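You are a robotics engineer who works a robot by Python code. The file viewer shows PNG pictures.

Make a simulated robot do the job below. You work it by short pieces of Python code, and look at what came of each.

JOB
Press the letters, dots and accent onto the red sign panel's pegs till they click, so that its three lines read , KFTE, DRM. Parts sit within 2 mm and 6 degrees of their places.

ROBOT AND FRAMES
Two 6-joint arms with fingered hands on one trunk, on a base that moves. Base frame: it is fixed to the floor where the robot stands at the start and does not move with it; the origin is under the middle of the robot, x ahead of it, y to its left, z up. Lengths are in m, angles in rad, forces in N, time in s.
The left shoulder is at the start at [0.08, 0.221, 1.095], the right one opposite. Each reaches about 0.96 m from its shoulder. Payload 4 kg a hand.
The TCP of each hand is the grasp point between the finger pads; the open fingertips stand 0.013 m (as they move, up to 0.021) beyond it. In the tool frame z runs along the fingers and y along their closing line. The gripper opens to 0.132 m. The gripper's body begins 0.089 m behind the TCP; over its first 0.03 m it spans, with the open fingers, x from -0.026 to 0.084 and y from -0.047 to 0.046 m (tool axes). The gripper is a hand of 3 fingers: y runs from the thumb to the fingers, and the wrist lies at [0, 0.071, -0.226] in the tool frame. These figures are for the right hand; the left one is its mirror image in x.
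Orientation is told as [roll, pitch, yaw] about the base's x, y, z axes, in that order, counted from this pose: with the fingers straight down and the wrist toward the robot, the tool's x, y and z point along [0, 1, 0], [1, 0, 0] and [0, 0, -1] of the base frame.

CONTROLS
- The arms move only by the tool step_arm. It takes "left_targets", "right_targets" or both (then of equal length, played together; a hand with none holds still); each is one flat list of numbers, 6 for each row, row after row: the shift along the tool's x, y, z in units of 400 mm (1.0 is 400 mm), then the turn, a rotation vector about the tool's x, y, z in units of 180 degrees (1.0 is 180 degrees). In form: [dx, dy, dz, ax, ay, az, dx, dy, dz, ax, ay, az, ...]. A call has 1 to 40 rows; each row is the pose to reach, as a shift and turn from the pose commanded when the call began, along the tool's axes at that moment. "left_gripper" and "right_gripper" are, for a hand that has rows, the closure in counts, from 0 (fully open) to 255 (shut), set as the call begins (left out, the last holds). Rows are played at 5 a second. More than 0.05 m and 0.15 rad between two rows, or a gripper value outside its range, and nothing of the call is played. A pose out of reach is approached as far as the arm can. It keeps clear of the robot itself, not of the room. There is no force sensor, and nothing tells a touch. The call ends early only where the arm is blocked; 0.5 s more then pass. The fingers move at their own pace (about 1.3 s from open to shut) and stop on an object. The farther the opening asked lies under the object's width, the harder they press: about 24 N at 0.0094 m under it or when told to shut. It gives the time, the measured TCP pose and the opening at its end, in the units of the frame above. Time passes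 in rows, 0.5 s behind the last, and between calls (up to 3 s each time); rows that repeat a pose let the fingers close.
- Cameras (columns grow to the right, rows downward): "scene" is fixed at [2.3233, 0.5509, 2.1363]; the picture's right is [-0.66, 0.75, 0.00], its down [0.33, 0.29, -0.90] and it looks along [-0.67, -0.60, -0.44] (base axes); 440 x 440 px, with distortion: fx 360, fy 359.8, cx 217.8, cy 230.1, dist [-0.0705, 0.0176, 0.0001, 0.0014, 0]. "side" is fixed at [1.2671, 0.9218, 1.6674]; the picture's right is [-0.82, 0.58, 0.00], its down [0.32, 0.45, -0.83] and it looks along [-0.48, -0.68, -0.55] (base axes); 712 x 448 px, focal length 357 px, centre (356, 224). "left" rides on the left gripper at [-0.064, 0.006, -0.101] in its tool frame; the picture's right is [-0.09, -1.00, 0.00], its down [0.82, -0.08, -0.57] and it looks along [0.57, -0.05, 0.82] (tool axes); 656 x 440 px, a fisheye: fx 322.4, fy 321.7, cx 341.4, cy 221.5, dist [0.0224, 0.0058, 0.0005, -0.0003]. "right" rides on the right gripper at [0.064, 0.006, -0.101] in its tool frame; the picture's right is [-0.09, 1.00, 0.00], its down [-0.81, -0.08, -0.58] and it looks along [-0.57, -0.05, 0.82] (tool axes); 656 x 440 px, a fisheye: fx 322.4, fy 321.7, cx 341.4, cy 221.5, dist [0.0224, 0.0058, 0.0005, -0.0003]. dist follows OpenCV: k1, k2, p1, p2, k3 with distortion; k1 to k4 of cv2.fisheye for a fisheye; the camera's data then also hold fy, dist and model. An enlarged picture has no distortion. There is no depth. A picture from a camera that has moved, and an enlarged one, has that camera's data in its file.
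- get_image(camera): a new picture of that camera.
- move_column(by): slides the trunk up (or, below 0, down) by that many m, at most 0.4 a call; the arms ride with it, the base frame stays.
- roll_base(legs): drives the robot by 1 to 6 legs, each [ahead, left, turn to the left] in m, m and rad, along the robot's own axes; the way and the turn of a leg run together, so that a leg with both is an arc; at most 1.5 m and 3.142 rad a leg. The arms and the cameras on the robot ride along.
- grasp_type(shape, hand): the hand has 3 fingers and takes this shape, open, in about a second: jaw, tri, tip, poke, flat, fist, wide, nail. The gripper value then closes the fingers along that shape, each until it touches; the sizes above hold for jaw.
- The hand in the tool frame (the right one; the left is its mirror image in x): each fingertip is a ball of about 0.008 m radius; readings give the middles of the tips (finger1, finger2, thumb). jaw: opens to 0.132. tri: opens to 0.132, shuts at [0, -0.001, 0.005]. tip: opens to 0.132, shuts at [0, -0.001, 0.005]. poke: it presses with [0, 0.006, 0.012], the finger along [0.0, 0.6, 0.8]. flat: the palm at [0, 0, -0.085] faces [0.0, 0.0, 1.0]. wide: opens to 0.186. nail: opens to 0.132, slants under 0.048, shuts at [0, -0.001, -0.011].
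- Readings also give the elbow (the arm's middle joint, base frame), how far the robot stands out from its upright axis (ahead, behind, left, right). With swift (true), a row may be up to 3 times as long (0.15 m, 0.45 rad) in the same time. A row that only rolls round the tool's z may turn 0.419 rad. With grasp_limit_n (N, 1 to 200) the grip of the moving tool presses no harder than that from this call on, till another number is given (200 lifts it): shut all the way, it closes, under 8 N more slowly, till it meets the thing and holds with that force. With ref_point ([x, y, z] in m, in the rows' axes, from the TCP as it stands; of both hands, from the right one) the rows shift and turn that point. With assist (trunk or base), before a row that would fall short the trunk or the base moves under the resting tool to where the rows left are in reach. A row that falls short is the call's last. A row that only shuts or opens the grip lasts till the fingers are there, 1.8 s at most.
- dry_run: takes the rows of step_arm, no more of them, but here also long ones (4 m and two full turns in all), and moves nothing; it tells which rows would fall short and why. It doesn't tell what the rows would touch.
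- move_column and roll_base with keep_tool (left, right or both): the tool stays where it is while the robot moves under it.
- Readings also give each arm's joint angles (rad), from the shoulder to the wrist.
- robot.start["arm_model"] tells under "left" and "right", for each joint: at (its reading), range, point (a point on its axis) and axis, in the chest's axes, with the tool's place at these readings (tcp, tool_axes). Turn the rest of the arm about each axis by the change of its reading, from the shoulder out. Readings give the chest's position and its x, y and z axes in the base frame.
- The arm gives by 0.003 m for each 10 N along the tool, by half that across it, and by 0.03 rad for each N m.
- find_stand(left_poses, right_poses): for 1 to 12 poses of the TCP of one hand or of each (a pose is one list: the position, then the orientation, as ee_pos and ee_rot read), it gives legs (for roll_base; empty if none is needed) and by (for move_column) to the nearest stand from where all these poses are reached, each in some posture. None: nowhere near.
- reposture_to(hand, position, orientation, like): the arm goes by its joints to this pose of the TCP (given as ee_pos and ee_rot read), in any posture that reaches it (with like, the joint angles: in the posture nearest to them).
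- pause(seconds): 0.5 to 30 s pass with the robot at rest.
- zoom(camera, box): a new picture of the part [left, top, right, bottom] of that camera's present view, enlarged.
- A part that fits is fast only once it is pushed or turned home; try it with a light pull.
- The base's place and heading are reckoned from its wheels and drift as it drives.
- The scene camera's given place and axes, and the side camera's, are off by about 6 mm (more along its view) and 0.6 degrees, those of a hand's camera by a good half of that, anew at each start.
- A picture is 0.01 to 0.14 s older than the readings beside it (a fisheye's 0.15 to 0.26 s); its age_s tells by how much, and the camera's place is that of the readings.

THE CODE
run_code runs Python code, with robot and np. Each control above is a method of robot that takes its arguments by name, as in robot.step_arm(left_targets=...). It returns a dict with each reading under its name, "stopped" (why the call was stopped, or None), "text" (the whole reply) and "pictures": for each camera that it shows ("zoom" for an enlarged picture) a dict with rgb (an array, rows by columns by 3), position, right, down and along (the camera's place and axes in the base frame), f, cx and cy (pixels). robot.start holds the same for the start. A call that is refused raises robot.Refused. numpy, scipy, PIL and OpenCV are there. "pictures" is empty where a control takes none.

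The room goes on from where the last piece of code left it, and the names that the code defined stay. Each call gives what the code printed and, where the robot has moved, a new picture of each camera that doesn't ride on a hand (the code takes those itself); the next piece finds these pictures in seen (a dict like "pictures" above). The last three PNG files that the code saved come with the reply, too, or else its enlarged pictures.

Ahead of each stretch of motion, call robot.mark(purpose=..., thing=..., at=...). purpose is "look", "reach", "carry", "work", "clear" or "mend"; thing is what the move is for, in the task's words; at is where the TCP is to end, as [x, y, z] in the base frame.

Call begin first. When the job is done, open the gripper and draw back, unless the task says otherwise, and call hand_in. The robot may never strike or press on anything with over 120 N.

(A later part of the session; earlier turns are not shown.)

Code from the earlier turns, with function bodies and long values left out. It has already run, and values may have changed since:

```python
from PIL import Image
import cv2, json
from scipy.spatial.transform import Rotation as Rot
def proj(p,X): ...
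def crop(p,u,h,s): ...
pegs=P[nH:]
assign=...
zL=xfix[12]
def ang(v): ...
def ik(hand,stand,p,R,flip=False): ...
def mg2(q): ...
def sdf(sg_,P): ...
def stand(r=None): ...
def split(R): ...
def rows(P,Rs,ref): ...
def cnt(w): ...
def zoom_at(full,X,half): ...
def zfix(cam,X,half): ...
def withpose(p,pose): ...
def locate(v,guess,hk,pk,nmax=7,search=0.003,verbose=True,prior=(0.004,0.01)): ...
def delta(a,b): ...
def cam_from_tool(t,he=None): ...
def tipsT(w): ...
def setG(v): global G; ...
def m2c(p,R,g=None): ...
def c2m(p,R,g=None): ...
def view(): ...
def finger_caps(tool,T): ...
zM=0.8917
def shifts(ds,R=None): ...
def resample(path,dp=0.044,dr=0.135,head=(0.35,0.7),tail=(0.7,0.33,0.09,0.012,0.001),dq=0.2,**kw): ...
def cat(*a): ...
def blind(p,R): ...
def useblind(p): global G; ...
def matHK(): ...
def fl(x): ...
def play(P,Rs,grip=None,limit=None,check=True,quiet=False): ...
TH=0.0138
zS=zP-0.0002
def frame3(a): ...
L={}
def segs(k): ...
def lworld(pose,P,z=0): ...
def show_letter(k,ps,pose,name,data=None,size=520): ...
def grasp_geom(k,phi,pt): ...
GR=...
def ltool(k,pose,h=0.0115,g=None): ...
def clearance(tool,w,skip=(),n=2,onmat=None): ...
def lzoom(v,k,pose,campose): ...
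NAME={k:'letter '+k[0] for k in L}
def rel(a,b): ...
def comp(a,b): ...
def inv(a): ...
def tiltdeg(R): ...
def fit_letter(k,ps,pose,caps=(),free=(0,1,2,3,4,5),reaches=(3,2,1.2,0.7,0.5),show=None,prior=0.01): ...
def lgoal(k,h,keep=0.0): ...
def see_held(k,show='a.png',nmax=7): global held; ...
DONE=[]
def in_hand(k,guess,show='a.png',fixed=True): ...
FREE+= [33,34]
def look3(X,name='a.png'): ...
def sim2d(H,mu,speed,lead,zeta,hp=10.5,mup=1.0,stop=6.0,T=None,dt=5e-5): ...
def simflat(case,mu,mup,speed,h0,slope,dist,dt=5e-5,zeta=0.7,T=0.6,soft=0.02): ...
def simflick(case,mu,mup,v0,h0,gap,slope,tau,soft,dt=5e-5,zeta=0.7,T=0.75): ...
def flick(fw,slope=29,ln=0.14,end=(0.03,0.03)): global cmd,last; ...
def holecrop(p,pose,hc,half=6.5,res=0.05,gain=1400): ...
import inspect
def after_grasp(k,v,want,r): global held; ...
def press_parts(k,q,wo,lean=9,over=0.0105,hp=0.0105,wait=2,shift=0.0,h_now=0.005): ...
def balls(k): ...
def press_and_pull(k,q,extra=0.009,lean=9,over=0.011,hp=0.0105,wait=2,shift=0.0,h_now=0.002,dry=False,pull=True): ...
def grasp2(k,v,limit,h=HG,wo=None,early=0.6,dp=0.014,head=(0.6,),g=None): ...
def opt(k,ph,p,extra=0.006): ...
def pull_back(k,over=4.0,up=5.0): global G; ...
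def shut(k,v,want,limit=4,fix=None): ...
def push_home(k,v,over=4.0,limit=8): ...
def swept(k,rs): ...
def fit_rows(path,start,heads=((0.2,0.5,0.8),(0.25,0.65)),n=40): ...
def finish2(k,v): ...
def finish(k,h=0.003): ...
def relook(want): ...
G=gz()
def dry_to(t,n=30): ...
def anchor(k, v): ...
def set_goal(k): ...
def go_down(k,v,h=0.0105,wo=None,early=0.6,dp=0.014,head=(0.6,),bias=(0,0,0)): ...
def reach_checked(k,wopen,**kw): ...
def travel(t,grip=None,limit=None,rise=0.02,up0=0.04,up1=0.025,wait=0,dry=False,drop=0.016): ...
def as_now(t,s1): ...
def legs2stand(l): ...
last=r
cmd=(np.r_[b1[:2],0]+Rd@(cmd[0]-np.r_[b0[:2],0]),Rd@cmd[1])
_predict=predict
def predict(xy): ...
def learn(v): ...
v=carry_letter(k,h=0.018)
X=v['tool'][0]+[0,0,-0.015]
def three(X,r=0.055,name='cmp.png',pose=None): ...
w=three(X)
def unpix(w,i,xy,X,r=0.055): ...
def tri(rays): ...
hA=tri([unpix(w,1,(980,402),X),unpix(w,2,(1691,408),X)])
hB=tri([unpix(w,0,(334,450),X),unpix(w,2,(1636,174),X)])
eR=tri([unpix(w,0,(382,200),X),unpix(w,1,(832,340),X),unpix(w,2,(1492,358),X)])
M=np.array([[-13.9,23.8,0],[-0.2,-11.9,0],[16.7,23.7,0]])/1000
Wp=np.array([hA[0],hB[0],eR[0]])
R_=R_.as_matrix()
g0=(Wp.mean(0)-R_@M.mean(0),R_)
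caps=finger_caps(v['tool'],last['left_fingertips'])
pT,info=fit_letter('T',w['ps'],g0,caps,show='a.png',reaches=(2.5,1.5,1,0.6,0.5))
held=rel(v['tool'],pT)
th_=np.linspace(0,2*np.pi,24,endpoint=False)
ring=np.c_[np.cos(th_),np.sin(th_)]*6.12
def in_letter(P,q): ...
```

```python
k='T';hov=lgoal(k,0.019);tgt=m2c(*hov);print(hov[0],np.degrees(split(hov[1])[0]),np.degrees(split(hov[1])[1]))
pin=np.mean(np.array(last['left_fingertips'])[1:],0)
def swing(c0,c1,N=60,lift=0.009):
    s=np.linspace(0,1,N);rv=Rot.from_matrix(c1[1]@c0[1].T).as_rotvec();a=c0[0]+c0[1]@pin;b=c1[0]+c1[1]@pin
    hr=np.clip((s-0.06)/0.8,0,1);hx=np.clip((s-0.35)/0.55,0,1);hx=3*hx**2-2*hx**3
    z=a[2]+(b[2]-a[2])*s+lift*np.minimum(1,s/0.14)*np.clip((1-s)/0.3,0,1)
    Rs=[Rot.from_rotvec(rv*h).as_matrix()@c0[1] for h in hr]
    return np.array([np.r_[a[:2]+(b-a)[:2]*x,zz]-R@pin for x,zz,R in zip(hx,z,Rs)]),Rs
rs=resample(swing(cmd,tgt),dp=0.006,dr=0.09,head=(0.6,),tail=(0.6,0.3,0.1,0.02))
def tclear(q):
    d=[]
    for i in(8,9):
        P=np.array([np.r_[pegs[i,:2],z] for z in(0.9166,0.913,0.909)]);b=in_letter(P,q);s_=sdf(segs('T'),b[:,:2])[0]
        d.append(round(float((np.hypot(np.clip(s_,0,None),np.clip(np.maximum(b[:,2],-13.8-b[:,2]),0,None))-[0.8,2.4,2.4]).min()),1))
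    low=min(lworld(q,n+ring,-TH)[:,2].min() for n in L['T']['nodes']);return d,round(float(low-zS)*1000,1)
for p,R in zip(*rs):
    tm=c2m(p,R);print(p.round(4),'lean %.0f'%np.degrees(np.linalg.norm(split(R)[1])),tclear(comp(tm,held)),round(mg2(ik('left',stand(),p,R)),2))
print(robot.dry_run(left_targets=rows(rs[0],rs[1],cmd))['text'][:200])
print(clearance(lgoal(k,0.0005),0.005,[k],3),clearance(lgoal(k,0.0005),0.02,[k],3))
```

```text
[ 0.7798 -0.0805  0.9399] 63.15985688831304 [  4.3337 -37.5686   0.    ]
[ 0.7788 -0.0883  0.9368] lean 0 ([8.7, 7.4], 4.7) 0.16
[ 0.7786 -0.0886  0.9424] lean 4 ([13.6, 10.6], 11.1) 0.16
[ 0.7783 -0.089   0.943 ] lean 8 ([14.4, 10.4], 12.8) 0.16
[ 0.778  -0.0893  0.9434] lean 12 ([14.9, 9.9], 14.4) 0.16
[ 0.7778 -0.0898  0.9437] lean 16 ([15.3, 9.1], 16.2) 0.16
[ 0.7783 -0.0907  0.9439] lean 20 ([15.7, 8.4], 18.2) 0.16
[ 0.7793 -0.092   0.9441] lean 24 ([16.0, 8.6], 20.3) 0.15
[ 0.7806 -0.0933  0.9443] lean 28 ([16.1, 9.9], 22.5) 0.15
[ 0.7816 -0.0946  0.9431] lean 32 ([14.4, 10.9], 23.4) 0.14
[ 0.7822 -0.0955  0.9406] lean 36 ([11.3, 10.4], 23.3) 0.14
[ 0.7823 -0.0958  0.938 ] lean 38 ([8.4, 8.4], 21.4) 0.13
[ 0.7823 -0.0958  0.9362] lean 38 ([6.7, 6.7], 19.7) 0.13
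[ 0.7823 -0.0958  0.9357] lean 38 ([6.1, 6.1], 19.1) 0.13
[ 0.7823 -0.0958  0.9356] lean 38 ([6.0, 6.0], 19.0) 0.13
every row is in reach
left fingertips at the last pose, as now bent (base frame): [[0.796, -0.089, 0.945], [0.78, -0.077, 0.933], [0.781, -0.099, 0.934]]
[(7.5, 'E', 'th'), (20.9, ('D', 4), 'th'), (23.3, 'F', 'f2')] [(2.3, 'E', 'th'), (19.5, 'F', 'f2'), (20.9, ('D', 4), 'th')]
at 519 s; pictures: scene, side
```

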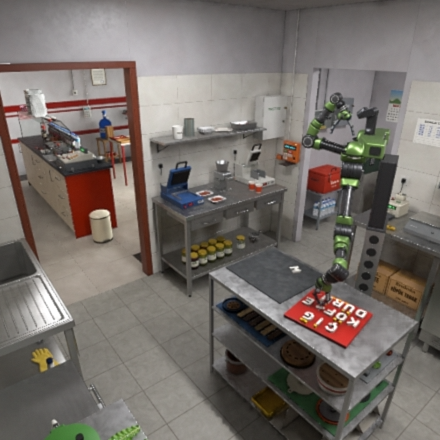

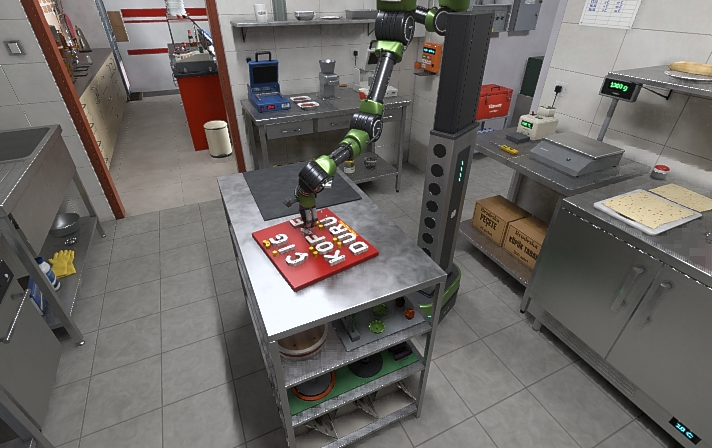

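```python
robot.mark(purpose='mend',thing=NAME['T'],at=fl(tgt[0]))
play(np.vstack([rs[0][:4],rs[0][3]+[0,0,0.00005]]),rs[1][:4]+[rs[1][3]])
h_before=held;v=see_held(k);balls(k);print(np.degrees(Rot.from_matrix(h_before[1].T@held[1]).as_rotvec()).round(1),tclear(v['letter']))
```

```text
rows 5 stopped None t 520.2 pos [ 0.7788 -0.0845  0.9463] err mm [0.8 4.8 2.9] rot err [-0.09 -0.02  0.48] w 0.0042 chest 1.5472
tool in map [ 0.7751 -0.0746  0.9483] yaw 81.42 lean [  3.26 -11.69] cmd-map mm [  2.9 -14.8  -4.9] [-0.04  0.02 -0.44]
hand: mouths-pegs [[-20.98, 7.4, 16.14], [-10.1, -1.09, 35.24]] tilt [-14.1  25.4] {'n': [(74, 15)], 'res': [0.07], 'grow': [-0.06, -0.15]}
all:  mouths-pegs [[-21.4, 7.42, 15.11], [-10.2, -0.94, 34.77]] tilt [-14.   26.5] {'n': [(77, 14), (76, 28), (84, 49)], 'res': [0.06, 0.14, 0.12], 'grow': [0.03, 0.17, 0.04, -0.01, 0.0, -0.01]}
refs 10 slid in hand [0.   0.43 1.38] static offset [  3.  -11.1  -3.3] tips [[-0.0122, 0.0084, 0.0038], [0.0119, 0.0089, 0.0053], [0.0001, -0.01, 0.0049]]
balls [[0.8, 12.9, 11.0], [-11.4, -1.8, -3.7], [10.8, -0.1, -3.8]] gap [-13.   -2.8  -3. ] normals deg [ -0. 180.  -0.]
[-5.6 -0.7  1.5] ([13.5, 10.6], 11.6)
at 520 s; pictures: scene, side, a.png
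```

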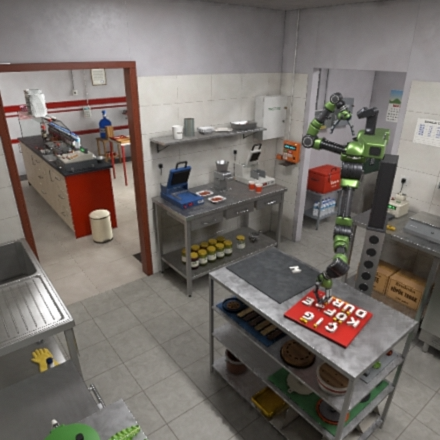

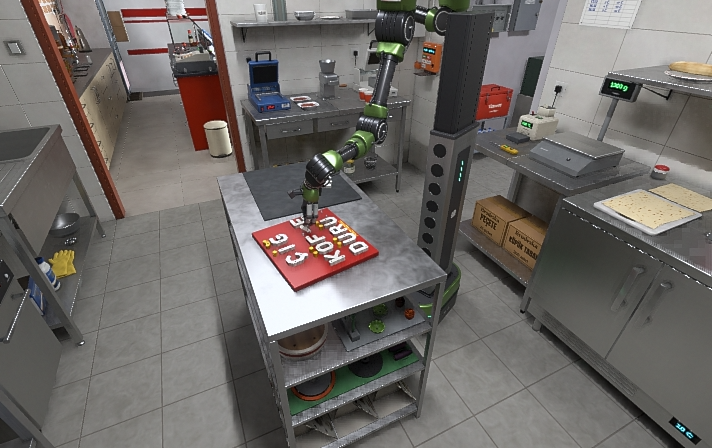

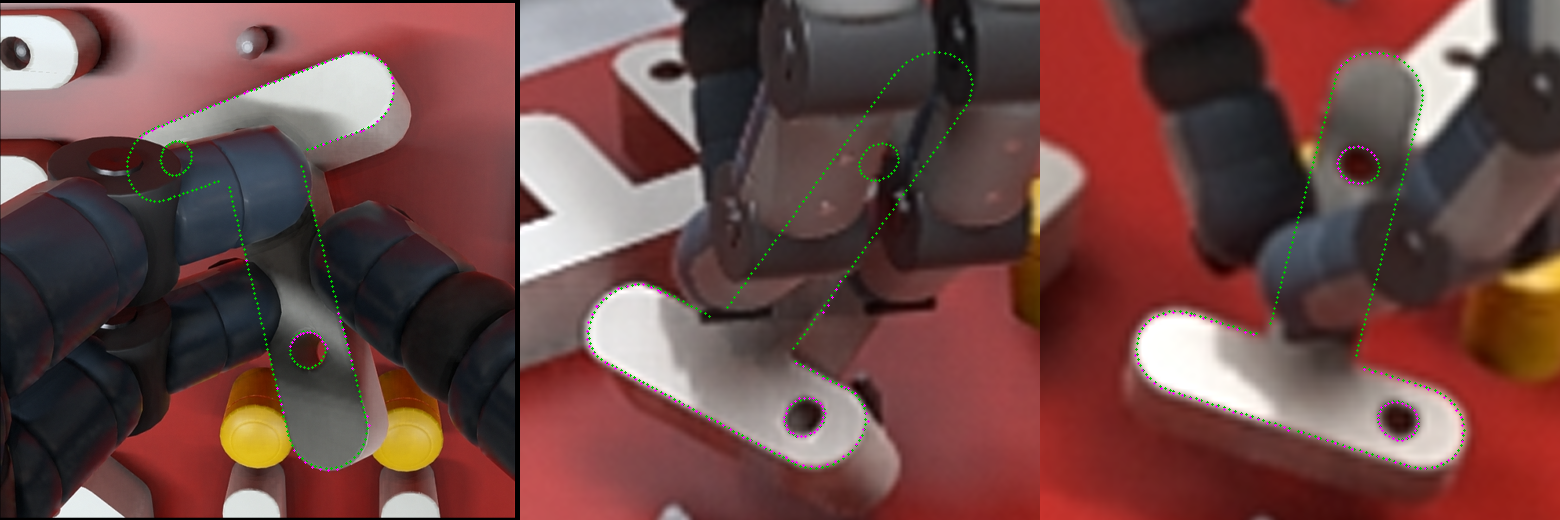

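```python
Tm=(np.array([0.750,-0.300,zL]),frame3(np.radians(5)))
Rg=Rot.from_rotvec(Tm[1][:,0]*np.radians(2.0)).as_matrix()@comp(Tm,inv(h_before))[1]
pin=np.array([0.006,-0.0006,0.0045]);pm=lworld(Tm,np.array([[0,-1.]]),-0.0037)[0]
def at_pinch(pz): return pm+[0,0,pz]-Rg@pin,Rg
hov=at_pinch(0.016);t=(hov[0]+G['pc']-G['pm']+(_predict(hov[0][:2])-_predict(G['pm'][:2])),Rg)
print(np.degrees(split(Rg)[0]),np.degrees(split(Rg)[1]),t[0])
s=np.linspace(0,1,80);a=cmd[0]+cmd[1]@pin;b=t[0]+t[1]@pin;rv=Rot.from_matrix(t[1]@cmd[1].T).as_rotvec()
hx=np.clip((s-0.06)/0.88,0,1);hx=3*hx**2-2*hx**3;z=np.interp(s,[0,0.15,0.3,0.6,0.75,0.9,1],[a[2],a[2]+0.014,a[2]+0.018,a[2]+0.016,a[2]+0.005,b[2]+0.008,b[2]])
Rs=[Rot.from_rotvec(rv*h).as_matrix()@cmd[1] for h in np.clip(s/0.8,0,1)]
rs=resample((np.array([np.r_[a[:2]+(b-a)[:2]*x,zz]-R@pin for x,zz,R in zip(hx,z,Rs)]),Rs),dp=0.034,dr=0.11,head=(0.35,0.7),tail=(0.6,0.3,0.1,0.02))
for p,R in zip(*rs):
    tm=c2m(p,R);pp=tm[0]+R@pin;print(pp.round(4),'lean %.0f'%np.degrees(np.linalg.norm(split(R)[1])),'hanging straight: %.0f over panel'%((pp[2]-0.033-zS)*1000),round(mg2(ik('left',stand(),p,R)),2))
print(robot.dry_run(left_targets=rows(rs[0],rs[1],cmd))['text'][:200])
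```

```text
69.23388372187635 [  8.4402 -38.8959   0.    ] [ 0.7535 -0.3192  0.9191]
[ 0.7701 -0.0739  0.9481] lean 14 hanging straight: 11 over panel 0.16
[ 0.7691 -0.0847  0.9574] lean 18 hanging straight: 20 over panel 0.18
[ 0.766  -0.1176  0.9606] lean 23 hanging straight: 23 over panel 0.24
[ 0.7629 -0.151   0.96  ] lean 26 hanging straight: 23 over panel 0.32
[ 0.7598 -0.1844  0.9594] lean 29 hanging straight: 22 over panel 0.4
[ 0.7567 -0.2178  0.9588] lean 32 hanging straight: 21 over panel 0.49
[ 0.7536 -0.2508  0.9535] lean 35 hanging straight: 16 over panel 0.58
[ 0.7507 -0.2822  0.9431] lean 39 hanging straight: 6 over panel 0.68
[ 0.7493 -0.2975  0.93  ] lean 40 hanging straight: -7 over panel 0.72
[ 0.7489 -0.302   0.9211] lean 40 hanging straight: -16 over panel 0.73
[ 0.7489 -0.302   0.9177] lean 40 hanging straight: -20 over panel 0.73
[ 0.7489 -0.302   0.9171] lean 40 hanging straight: -20 over panel 0.73
every row is in reach
left fingertips at the last pose, as now bent (base frame): [[0.769, -0.311, 0.929], [0.752, -0.301, 0.916], [0.756, -0.323, 0.916]]
at 520 s; pictures: scene, side
```

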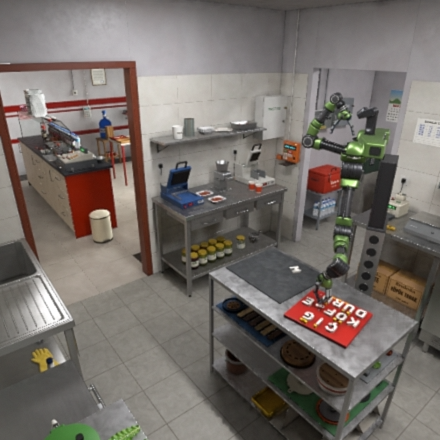

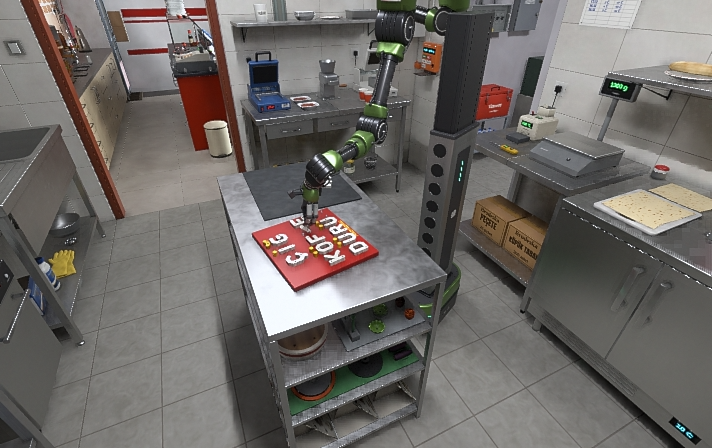

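```python
robot.mark(purpose='mend',thing=NAME['T'],at=fl(t[0]-[0,0,0.015]))
play(*rs)
G=dict(pm=hov[0],pc=t[0],dR=np.eye(3))
w=view();guess=cam_from_tool(c2m(*cmd));locate(w,guess,matHK()+[(a,b) for a in DONE for b in(0,1)],FREE,nmax=7,search=0.005,prior=(0.004,0.006));setG(w)
X=w['tool'][0]+w['tool'][1]@pin;tool_=w['tool'];w2=three(X+[0.005,0,-0.005],pose=w['pose']);print(last['left_fingertips'])
```

```text
rows 12 stopped None t 523.0 pos [ 0.7539 -0.3125  0.9217] err mm [0.4 6.7 2.6] rot err [0.07 0.09 0.46] w 0.0008 chest 1.5456
seen R.1:0.02 U1.0:0.07 U1.1:0.12 E.0:0.09 E.1:0.04 br.0:0.02 br.1:0.05 C.0:0.05 C.1:0.03 I.0:0.01 I.1:0.03 G.0:0.02 G.1:0.04 O.0:0.03 F.0:0.02 R.0:0.04 R.1:0.01 K.1:0.04 U2.0:0.01 U2.1:0.02 D.0:0.02 D.1:0.02 U1.0:0.09 U1.1:0.10
tool in map [ 0.753  -0.3018  0.9232] yaw 69.80 lean [  8.99 -38.66] cmd-map mm [  0.5 -17.3  -4.1] [-0.15 -0.14 -0.63]
[[-0.0123, 0.0045, 0.0041], [0.0119, 0.0089, 0.0053], [-0.0003, -0.009, 0.004]]
at 523 s; pictures: scene, side, cmp.png
```

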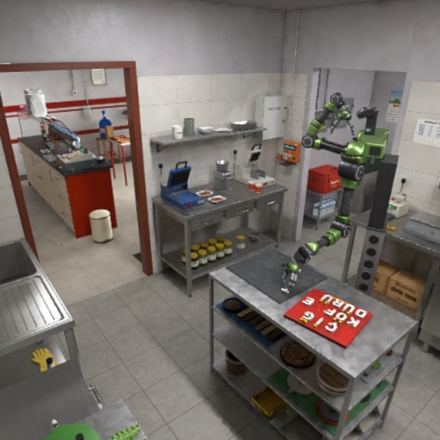

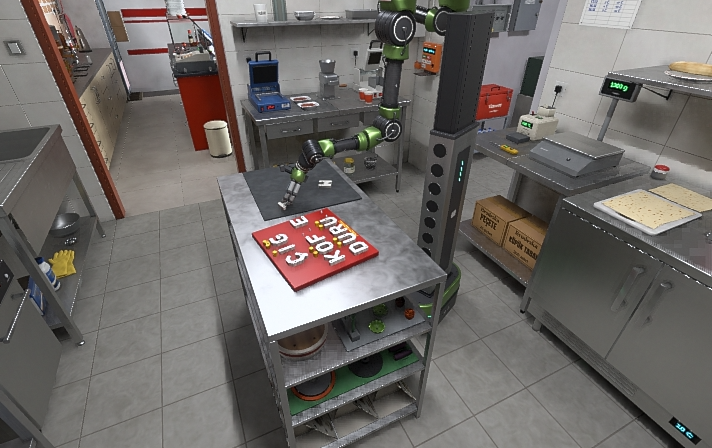

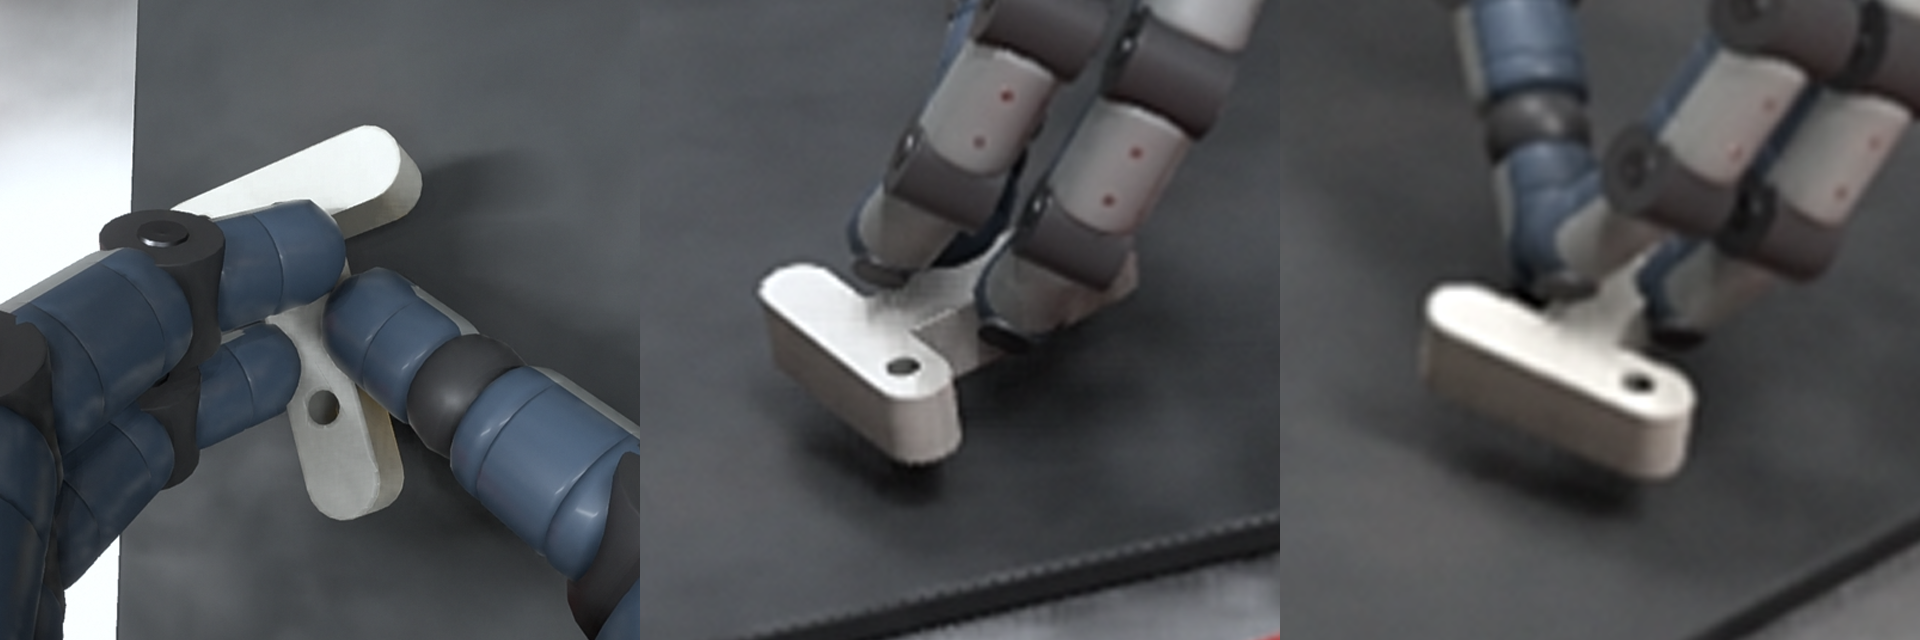

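```python
caps=finger_caps(tool_,last['left_fingertips']);best=[]
for da in(0,-4,-8,4):
    q=comp(tool_,held);pp=tool_[0]+tool_[1]@pin;Rq=Rot.from_rotvec(q[1][:,0]*np.radians(da)).as_matrix();q=(pp+Rq@(q[0]-pp),Rq@q[1])
    q,info=fit_letter('T',w2['ps'],q,caps,reaches=(3,2.5,1.5,1,0.6,0.5));best.append((-sum(a+b for a,b in info['n']),q,info))
best.sort(key=lambda o:o[0]);pT=best[0][1];print(best[0][2],pT[0],tiltdeg(pT[1]),np.degrees(ang(pT[1][:2,1])));show_letter('T',w2['ps'],pT,'a.png')
h2=held;held=rel(tool_,pT);balls('T');print(np.degrees(Rot.from_matrix(h2[1].T@held[1]).as_rotvec()).round(1))
print([round(float(lworld(pT,n+ring,-TH)[:,2].min()-zM)*1000,1) for n in L['T']['nodes']],'balls over mat',((tool_[0]+np.array(last['left_fingertips'])@tool_[1].T)[:,2]-zM).round(4))
```

```text
{'n': [(92, 28), (97, 28), (90, 28)], 'res': [0.03, 0.16, 0.14], 'grow': [-0.03, -0.03, -0.01, -0.05, 0.07, 0.05]} [ 0.753  -0.2989  0.9194] [-4.6  3.4] 7.740312236917985
balls [[5.3, 11.6, 9.3], [-11.2, -1.9, -2.9], [10.4, -0.6, -3.1]] gap [-8.5 -3.  -3.4] normals deg [ -0. 180.  -0.]
[-0.2 -3.5  0.7]
[10.5, 15.0, 11.7, 12.9] balls over mat [0.0365 0.0242 0.0254]
at 523 s; pictures: a.png
```

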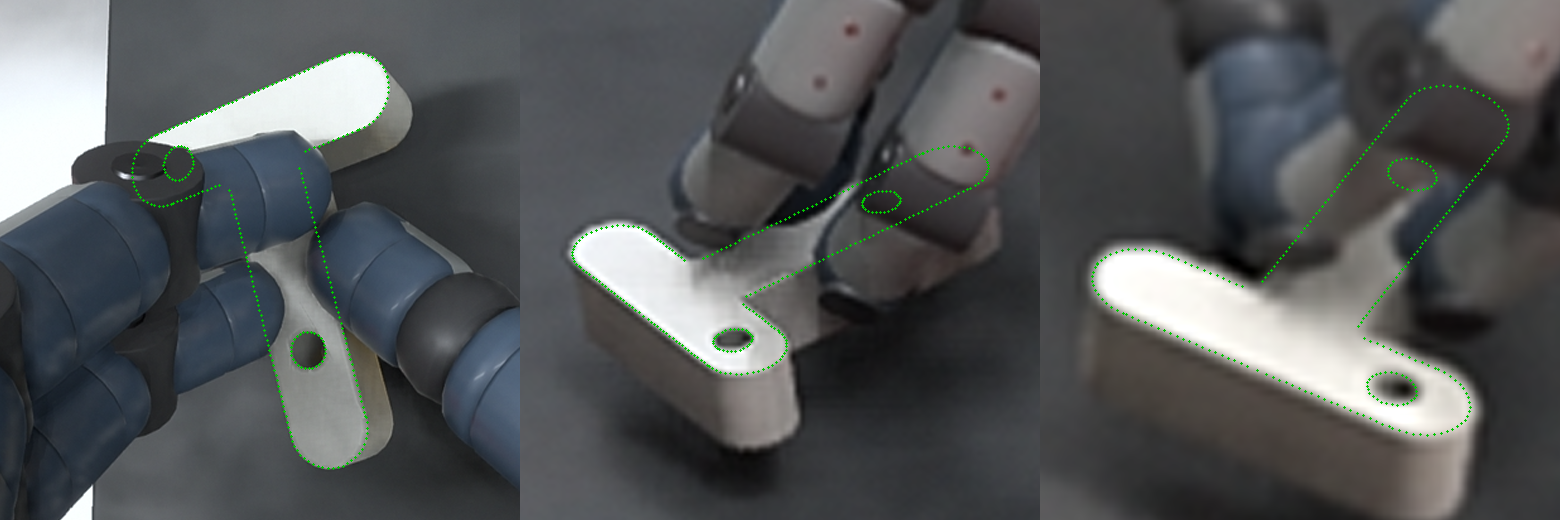

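```python
pp=tool_[0]+tool_[1]@pin;ax=np.cross(pT[1][:,2],[0,0,1.]);Rl=Rot.from_rotvec(ax).as_matrix()
qL=(pp+Rl@(pT[0]-pp),Rl@pT[1]);dz=zL+0.0003-qL[0][2];qL=(qL[0]+[0,0,dz],qL[1]);print(dz,qL[0])
t=m2c(*comp(qL,inv(held)));d=t[0]-cmd[0];rv=Rot.from_matrix(t[1]@cmd[1].T).as_rotvec()
fr=[(0.6,0.3),(1,0.65),(1,0.9),(1,1.0)]
play(np.array([cmd[0]+d*[a,a,b] for a,b in fr]),[Rot.from_rotvec(rv*a).as_matrix()@cmd[1] for a,b in fr])
w2=three(qL[0]+[0.003,0,-0.004]);pT,info=fit_letter('T',w2['ps'],qL,finger_caps(c2m(*cmd),last['left_fingertips']),reaches=(3,2,1,0.6));print(pT[0],tiltdeg(pT[1]),info,[round(float(lworld(pT,n+ring,-TH)[:,2].min()-zM)*1000,1) for n in L['T']['nodes']])
```

```text
-0.0137724566330244 [ 0.7528 -0.2992  0.9058]
rows 4 stopped None t 524.0 pos [ 0.7541 -0.3153  0.9087] err mm [1.  4.4 3.5] rot err [-0.1  -0.06  0.13] w 0.0008 chest 1.5456
[ 0.7528 -0.3002  0.9077] [-0.3  1.5] {'n': [(92, 31), (97, 28), (90, 30)], 'res': [0.27, 0.25, 0.07], 'grow': [-0.31, 0.01, -0.05, 0.1, 0.01, 0.07]} [1.4, 2.7, 1.4, 1.4]
at 524 s; pictures: scene, side, cmp.png
```

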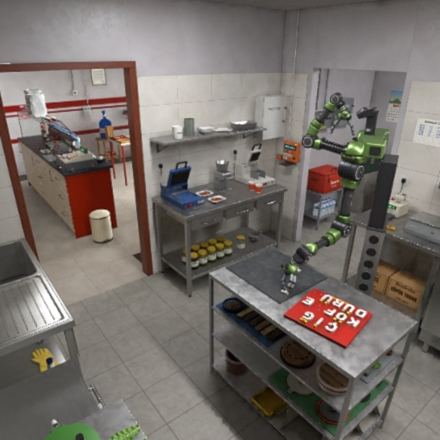

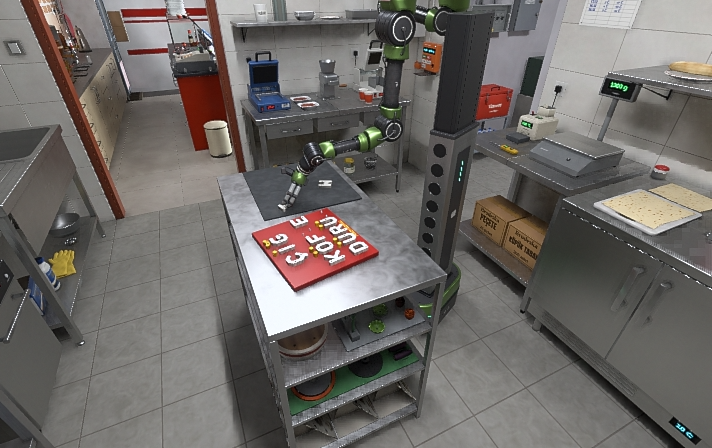

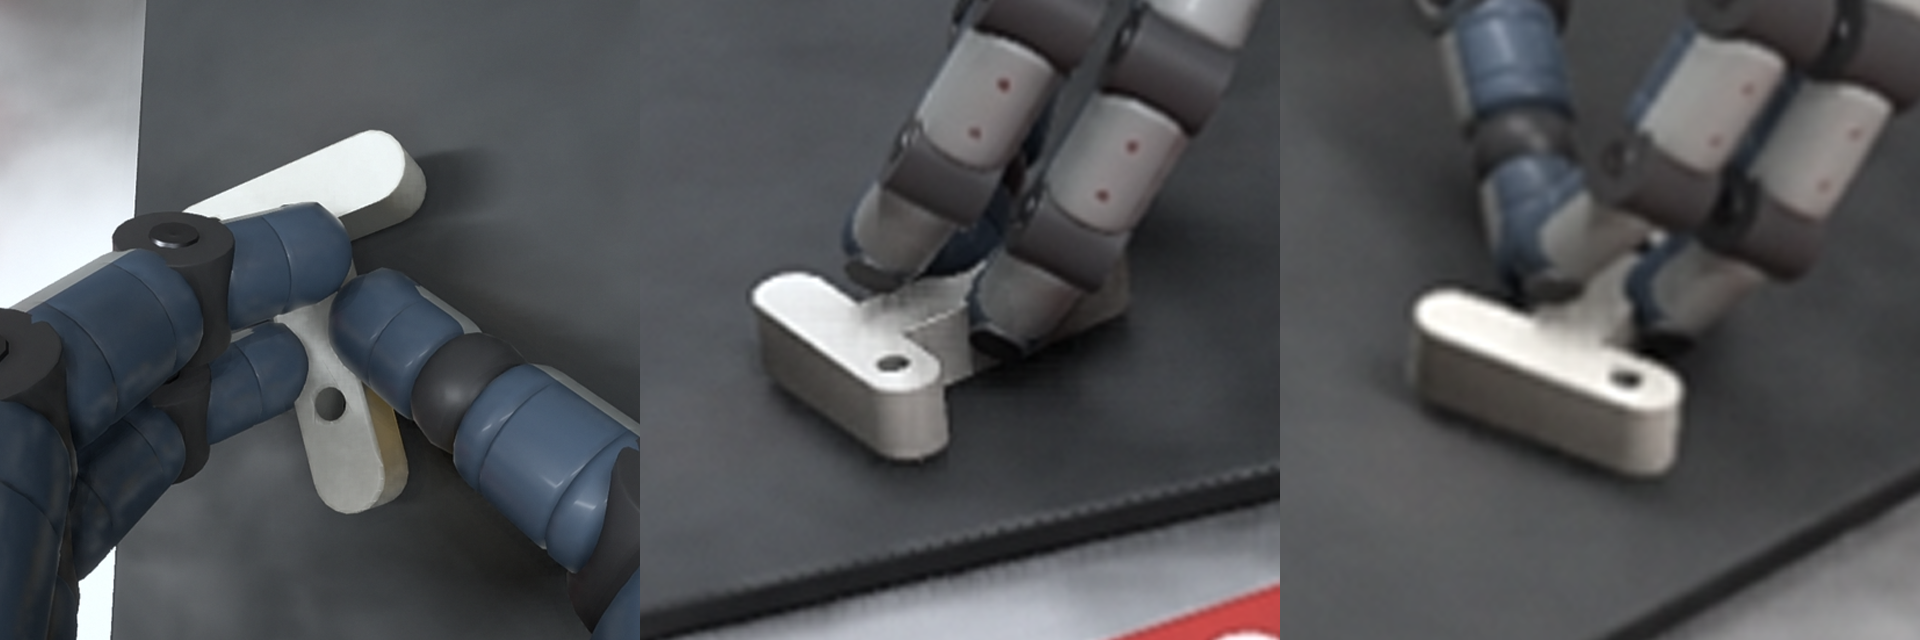

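```python
a_=ang(pT[1][:2,1]);L['T']['mat']=(np.r_[pT[0][:2],zL],frame3(a_));L['T']['views']=[]
GR['T']=grasp_geom('T',90,(0,-6.5))
hov=ltool('T',L['T']['mat'],0.0095);hov=(hov[0]+[0,0,0.024],hov[1]);t=m2c(*hov)
s=np.linspace(0,1,50);rv=Rot.from_matrix(t[1]@cmd[1].T).as_rotvec();h=np.clip((s-0.2)/0.8,0,1)
a=cmd[0]+cmd[1]@pin;b=t[0]+t[1]@pin;z=np.interp(s,[0,0.25,0.6,1],[a[2],a[2]+0.017,b[2]+0.003,b[2]])
Rs=[Rot.from_rotvec(rv*x).as_matrix()@cmd[1] for x in h]
rs=resample((np.array([np.r_[a[:2]+(b-a)[:2]*x,zz]-R@pin for x,zz,R in zip(h,z,Rs)]),Rs),dp=0.012,dr=0.135,head=(0.5,),tail=(0.6,0.25,0.06,0.01))
rs=cat(shifts([(0,0,-0.8),(0,0,-0.5)]),rs);print(len(rs[0]))
robot.mark(purpose='mend',thing=NAME['T'],at=fl(t[0]))
play(*rs,grip=cnt(0.034))
w=view();guess=cam_from_tool(c2m(*cmd));w['lz']=lzoom(w,'T',L['T']['mat'],guess)
locate(w,guess,matHK()+[(a,b) for a in DONE for b in(0,1)],FREE,nmax=7,search=0.004,prior=(0.003,0.004));setG(w)
caps=finger_caps(w['tool'],last['left_fingertips']);w['p']=withpose(w['lz'],w['pose']);w['caps']=caps
pose,info=fit_letter('T',[w['p']],L['T']['mat'],caps,free=(0,1,2,5),show='a.png',reaches=(4,3,2,1.2,0.7,0.5));d=delta(pose,L['T']['mat']);print((d[0]*1000).round(2),np.degrees(d[1]).round(2),info);w['letter']=pose;v=w
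```

```text
14
rows 14 stopped None t 528.0 pos [ 0.7483 -0.3131  0.928 ] err mm [1.6 4.5 2.4] rot err [ 0.19 -0.2   0.4 ] w 0.0344 chest 1.5477
seen 0:0.14 1:0.09 E.1:0.02 U1.0:0.06 M.0:0.02 M.1:0.04
tool in map [ 0.7451 -0.3017  0.9299] yaw 97.07 lean [ 0.08 -0.06] cmd-map mm [  1.6 -15.9  -4.3] [-0.23 -0.09 -0.41]
[ 0.35  0.09 -0.71] [ 0.    0.   -0.94] {'n': [(125, 56)], 'res': [0.03], 'grow': [0.01, -0.01]}
at 528 s; pictures: scene, side, a.png
```

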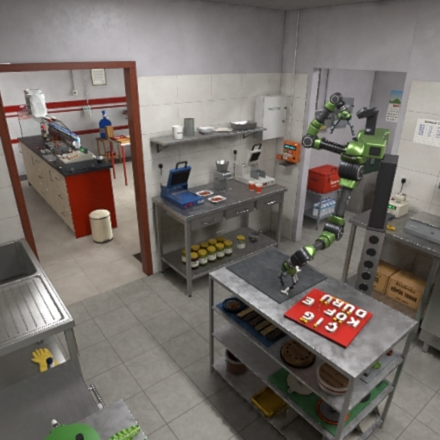

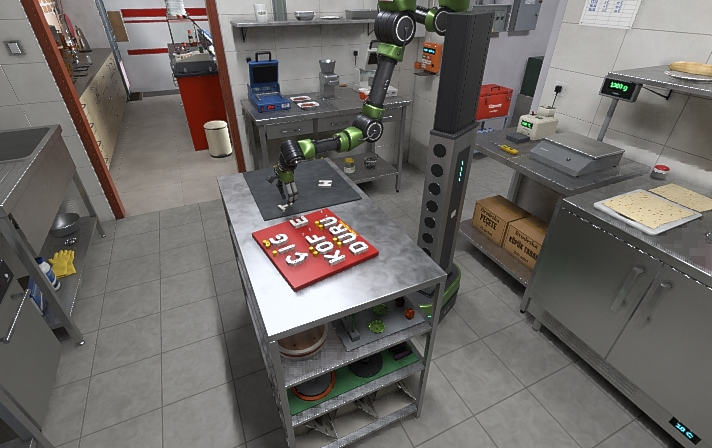

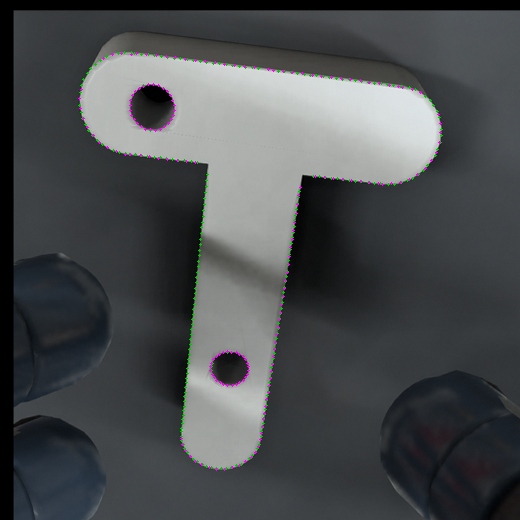

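```python
k='T';want,r=go_down(k,v,0.0096,wo=0.024,bias=(-0.5,0,0))
w=shut(k,v,want,10)
```

```text
rows 4 stopped None t 529.2 pos [ 0.7488 -0.311   0.9036] err mm [1.2 5.  2.8] rot err [ 0.15 -0.27  0.55] w 0.023 chest 1.5477
rows 1 stopped None t 530.4 pos [ 0.7488 -0.3111  0.9035] err mm [1.2 4.9 2.7] rot err [ 0.15 -0.27  0.44] w 0.0088 chest 1.5477
tool in map [ 0.7457 -0.3002  0.9051] yaw 96.40 lean [ 0.17 -0.06] cmd-map mm [  1.9 -15.8  -4.3] [-0.4  -0.02 -0.46]
off wanted [-0.9 -0.1  0. ] 4 tips [[-0.0122, 0.0123, 0.0052], [0.0116, 0.0135, 0.0052], [0.0006, -0.0126, 0.0043]]
letter moved [-0.25 -0.22  0.46] [-0.8  0.3 -1.6] {'n': [(117, 56)], 'res': [0.03], 'grow': [0.03, -0.01]}
ball centres over its bottom [8.7 8.6 9.1] width 0.0088
balls [[-13.4, 4.7, -5.1], [-13.9, -19.1, -5.2], [11.8, -7.3, -4.7]] gap [-0.7 -0.3 -1.9] normals deg [180. 180.  -0.]
nails over its bottom 0.6
at 530 s; pictures: scene, side, b.png
```

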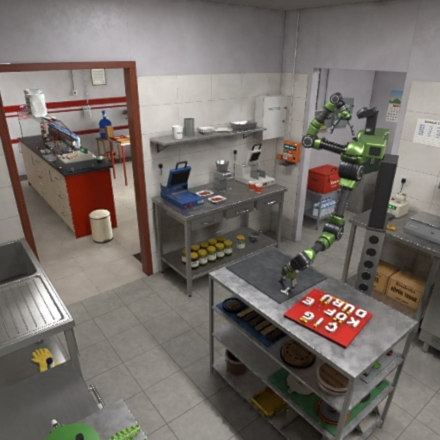

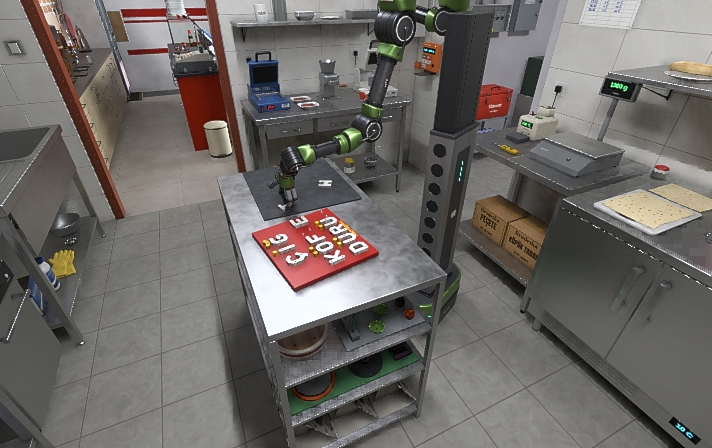

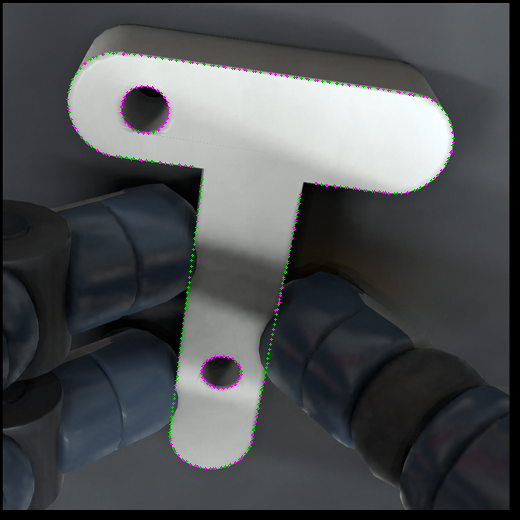

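```python
robot.mark(purpose='carry',thing=NAME['T'],at=fl(blind(*lgoal('T',0.0))[0]))
h_before=held;play(*shifts([(0,0,3),(0,0,8),(0,0,12),(0,0,13)]))
w=in_hand('T',comp(c2m(*cmd),held));h2=w['held'];print(np.degrees(Rot.from_matrix(h_before[1].T@h2[1]).as_rotvec()).round(1),((h2[0]-h_before[0])*1000).round(2))
```

```text
rows 4 stopped None t 531.4 pos [ 0.7484 -0.3111  0.9171] err mm [0.8 4.9 3.3] rot err [ 0.15 -0.27  0.44] w 0.0088 chest 1.5477
t 531.4 in hand [-7.12 -0.46 -0.65] phi 91.9 tilt [-2.3  0.6] {'n': [(118, 56)], 'res': [0.03], 'grow': [0.03, -0.01]}
   balls in part frame [[-13.2, 4.7, -5.2], [-13.6, -19.1, -5.6], [12.2, -7.2, -5.6]] w 0.0088
[-0.5 -1.5 -0.2] [-0.01  0.45 -0.51]
at 531 s; pictures: scene, side, a.png
```

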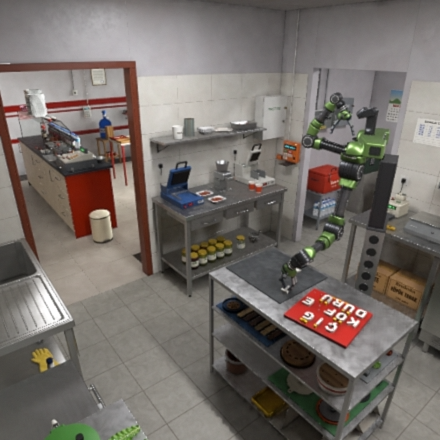

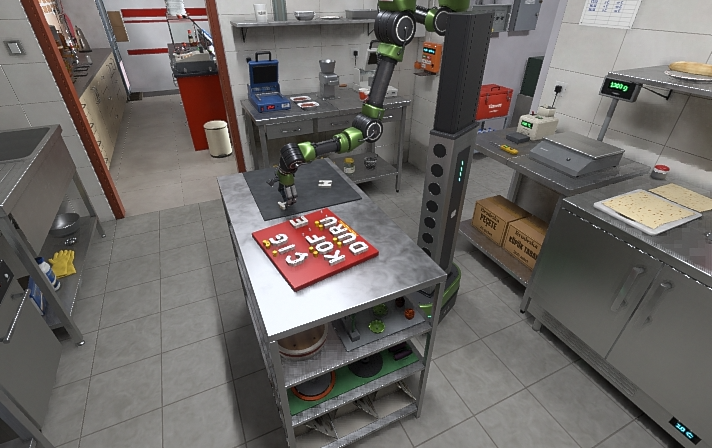

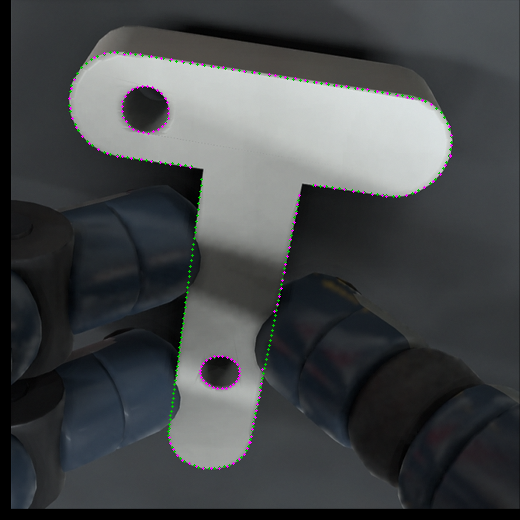

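```python
held=h2;FREE+= [8,9];DELTA=np.array([-0.0027,-0.0058,-0.0013])
hv=lgoal('T',0.0175);t=blind(*hv)
travel(t,rise=0.018,up0=0.025,up1=0.02);useblind(hv[0]);FREE.remove(8);FREE.remove(9)
h_before=held;v=see_held('T');print(last['left_gripper_width']);balls('T');print(np.degrees(Rot.from_matrix(h_before[1].T@held[1]).as_rotvec()).round(1),clearance(lgoal('T',0.001),0.010,['T'],2))
```

```text
rows 14 stopped None t 534.3 pos [ 0.7734 -0.0884  0.9339] err mm [-0.7  4.7  3.1] rot err [0.05 0.08 0.45] w 0.0088 chest 1.5469
tool in map [ 0.7717 -0.0784  0.9359] yaw 91.37 lean [ 2.61 -0.8 ] cmd-map mm [  2.4 -14.7  -5. ] [-0.18 -0.08 -0.45]
hand: mouths-pegs [[-0.01, -0.06, 18.28], [0.17, -0.31, 18.41]] tilt [-0.2  0.1] {'n': [(115, 56)], 'res': [0.02], 'grow': [0.01, -0.01]}
all:  mouths-pegs [[-0.2, -0.08, 17.89], [-0.01, -0.36, 18.19]] tilt [-0.4  0.3] {'n': [(115, 56), (100, 28), (142, 56)], 'res': [0.04, 0.23, 0.14], 'grow': [0.04, -0.02, -0.11, -0.06, -0.01, 0.04]}
refs 11 slid in hand [0.05 0.02 0.27] static offset [  2.5 -14.9  -4.1] tips [[-0.0122, 0.0123, 0.0052], [0.0116, 0.0135, 0.0052], [0.0006, -0.0126, 0.0043]]
0.0088
balls [[-13.2, 4.8, -4.8], [-13.6, -19.0, -5.2], [12.1, -7.2, -5.5]] gap [-1.  -0.7 -1.7] normals deg [180. 180.  -0.]
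[-0.3 -0.5  0. ] [(10.9, 'E', 'th'), (16.5, ('D', 5), 'f2')]
at 534 s; pictures: scene, side, a.png
```

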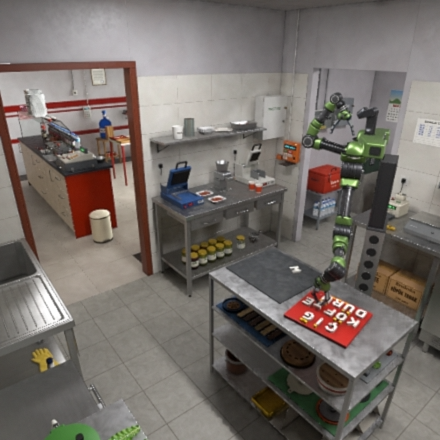

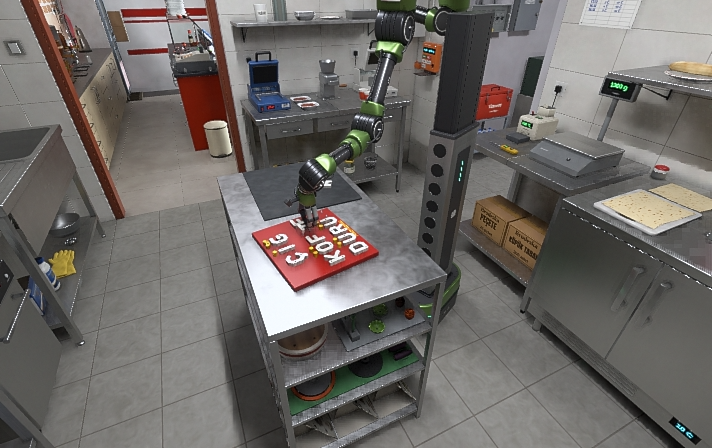

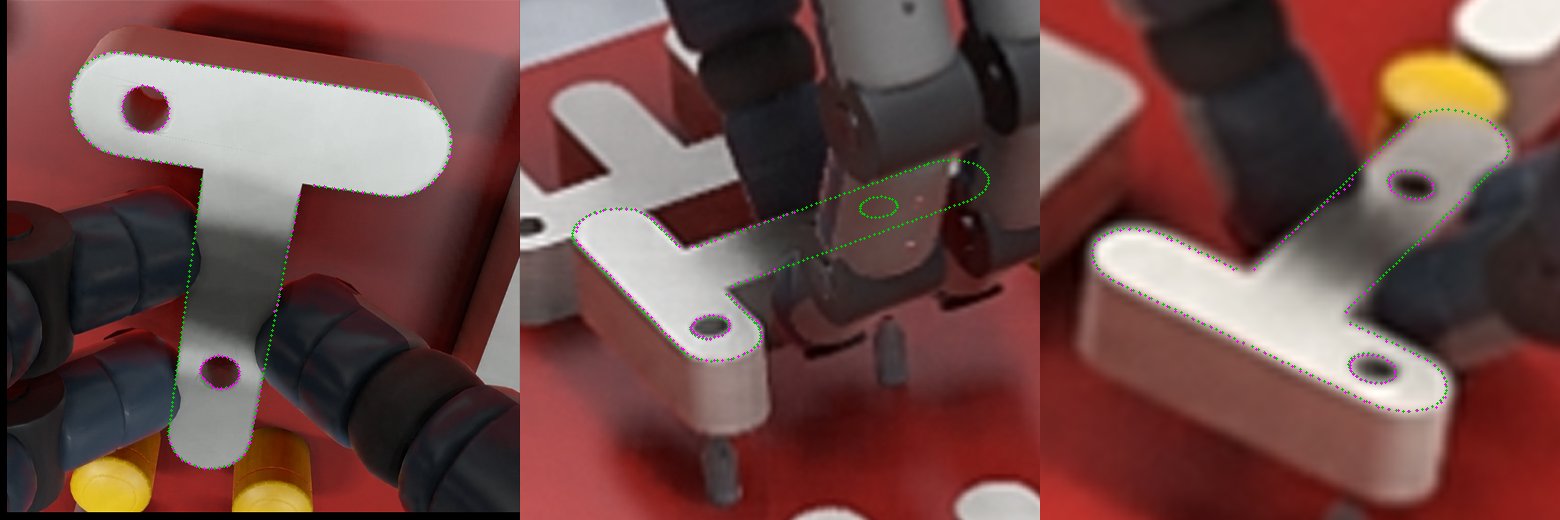

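```python
v,ok=finish('T');print(ok)
```

```text
tool in map [ 0.7712 -0.0777  0.9209] yaw 90.90 lean [ 2.94 -1.15] cmd-map mm [  2.9 -15.2  -5.2] [-0.15 -0.1  -0.47]
hand: mouths-pegs [[-0.11, 0.33, 4.05], [-0.01, 0.33, 3.02]] tilt [ 1.7 -1. ] {'n': [(116, 56)], 'res': [0.03], 'grow': [0.02, -0.02]}
all:  mouths-pegs [[-0.23, 0.34, 3.79], [-0.14, 0.35, 2.88]] tilt [ 1.8 -0.8] {'n': [(117, 56), (99, 28), (140, 56)], 'res': [0.04, 0.16, 0.2], 'grow': [0.04, -0.02, -0.0, -0.05, 0.0, -0.0]}
refs 7 slid in hand [-0.07 -0.58  0.12] static offset [  2.5 -14.9  -4.1] tips [[-0.0118, 0.0118, 0.0049], [0.0119, 0.0118, 0.0041], [0.0, -0.0128, 0.0038]]
w 0.0081 err [-0.1  5.1  3.6]
rows 4 stopped None t 537.0 pos [ 0.7751 -0.0876  0.9167] err mm [0.6 5.1 7.2] rot err [ 0.07 -0.28  0.55] w 0.0094 chest 1.5478
tool in map [ 0.7717 -0.0773  0.9178] yaw 90.88 lean [ 1.04 -0.62] cmd-map mm [  2.7 -15.4  -8.3] [-0.07  0.16 -0.5 ]
hand z  [[-0.12, 0.06, 0.37], [-0.05, 0.09, 0.52]] tilt [0.3 0.3] [(116, 56)] [0.05]
fixed z [[-0.04, -0.01, 0.98], [0.04, 0.01, 0.98]] tilt [0. 0.] [(102, 28), (152, 56)] [0.15, 0.17]
all     [[0.34, 0.08, 1.27], [0.42, 0.07, 1.07]] tilt [ 0.2 -0.2] [(116, 56), (103, 28), (152, 56)] [0.02, 0.14, 0.17]
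refs 10 tips [[-0.0114, 0.0117, 0.0056], [0.0119, 0.0118, 0.0041], [0.0, -0.0128, 0.0038]]
rows 5 stopped None t 538.2 pos [ 0.7747 -0.0871  0.9233] err mm [0.2 5.6 3.8] rot err [ 0.07 -0.28  0.55] w 0.0089 chest 1.5456
tool in map [ 0.7721 -0.0777  0.9226] yaw 90.93 lean [ 1.08 -0.55] cmd-map mm [  2.4 -15.1  -3. ] [-0.11  0.1  -0.55]
hand z  [[-0.14, 0.05, 0.36], [-0.07, 0.07, 0.58]] tilt [0.3 0.4] [(114, 56)] [0.06]
fixed z [[-0.04, -0.01, 0.91], [0.04, 0.01, 0.91]] tilt [0. 0.] [(93, 28), (124, 56)] [0.17, 0.18]
all     [[0.27, 0.06, 1.2], [0.36, 0.05, 1.08]] tilt [ 0.2 -0.1] [(114, 56), (94, 28), (125, 56)] [0.02, 0.11, 0.18]
refs 11 tips [[-0.0114, 0.0117, 0.0056], [0.0114, 0.0132, 0.0054], [0.0, -0.0128, 0.0038]]
w 0.0089 hand rose 4.7
True
at 538 s; pictures: scene, side, b.png, a.png
```

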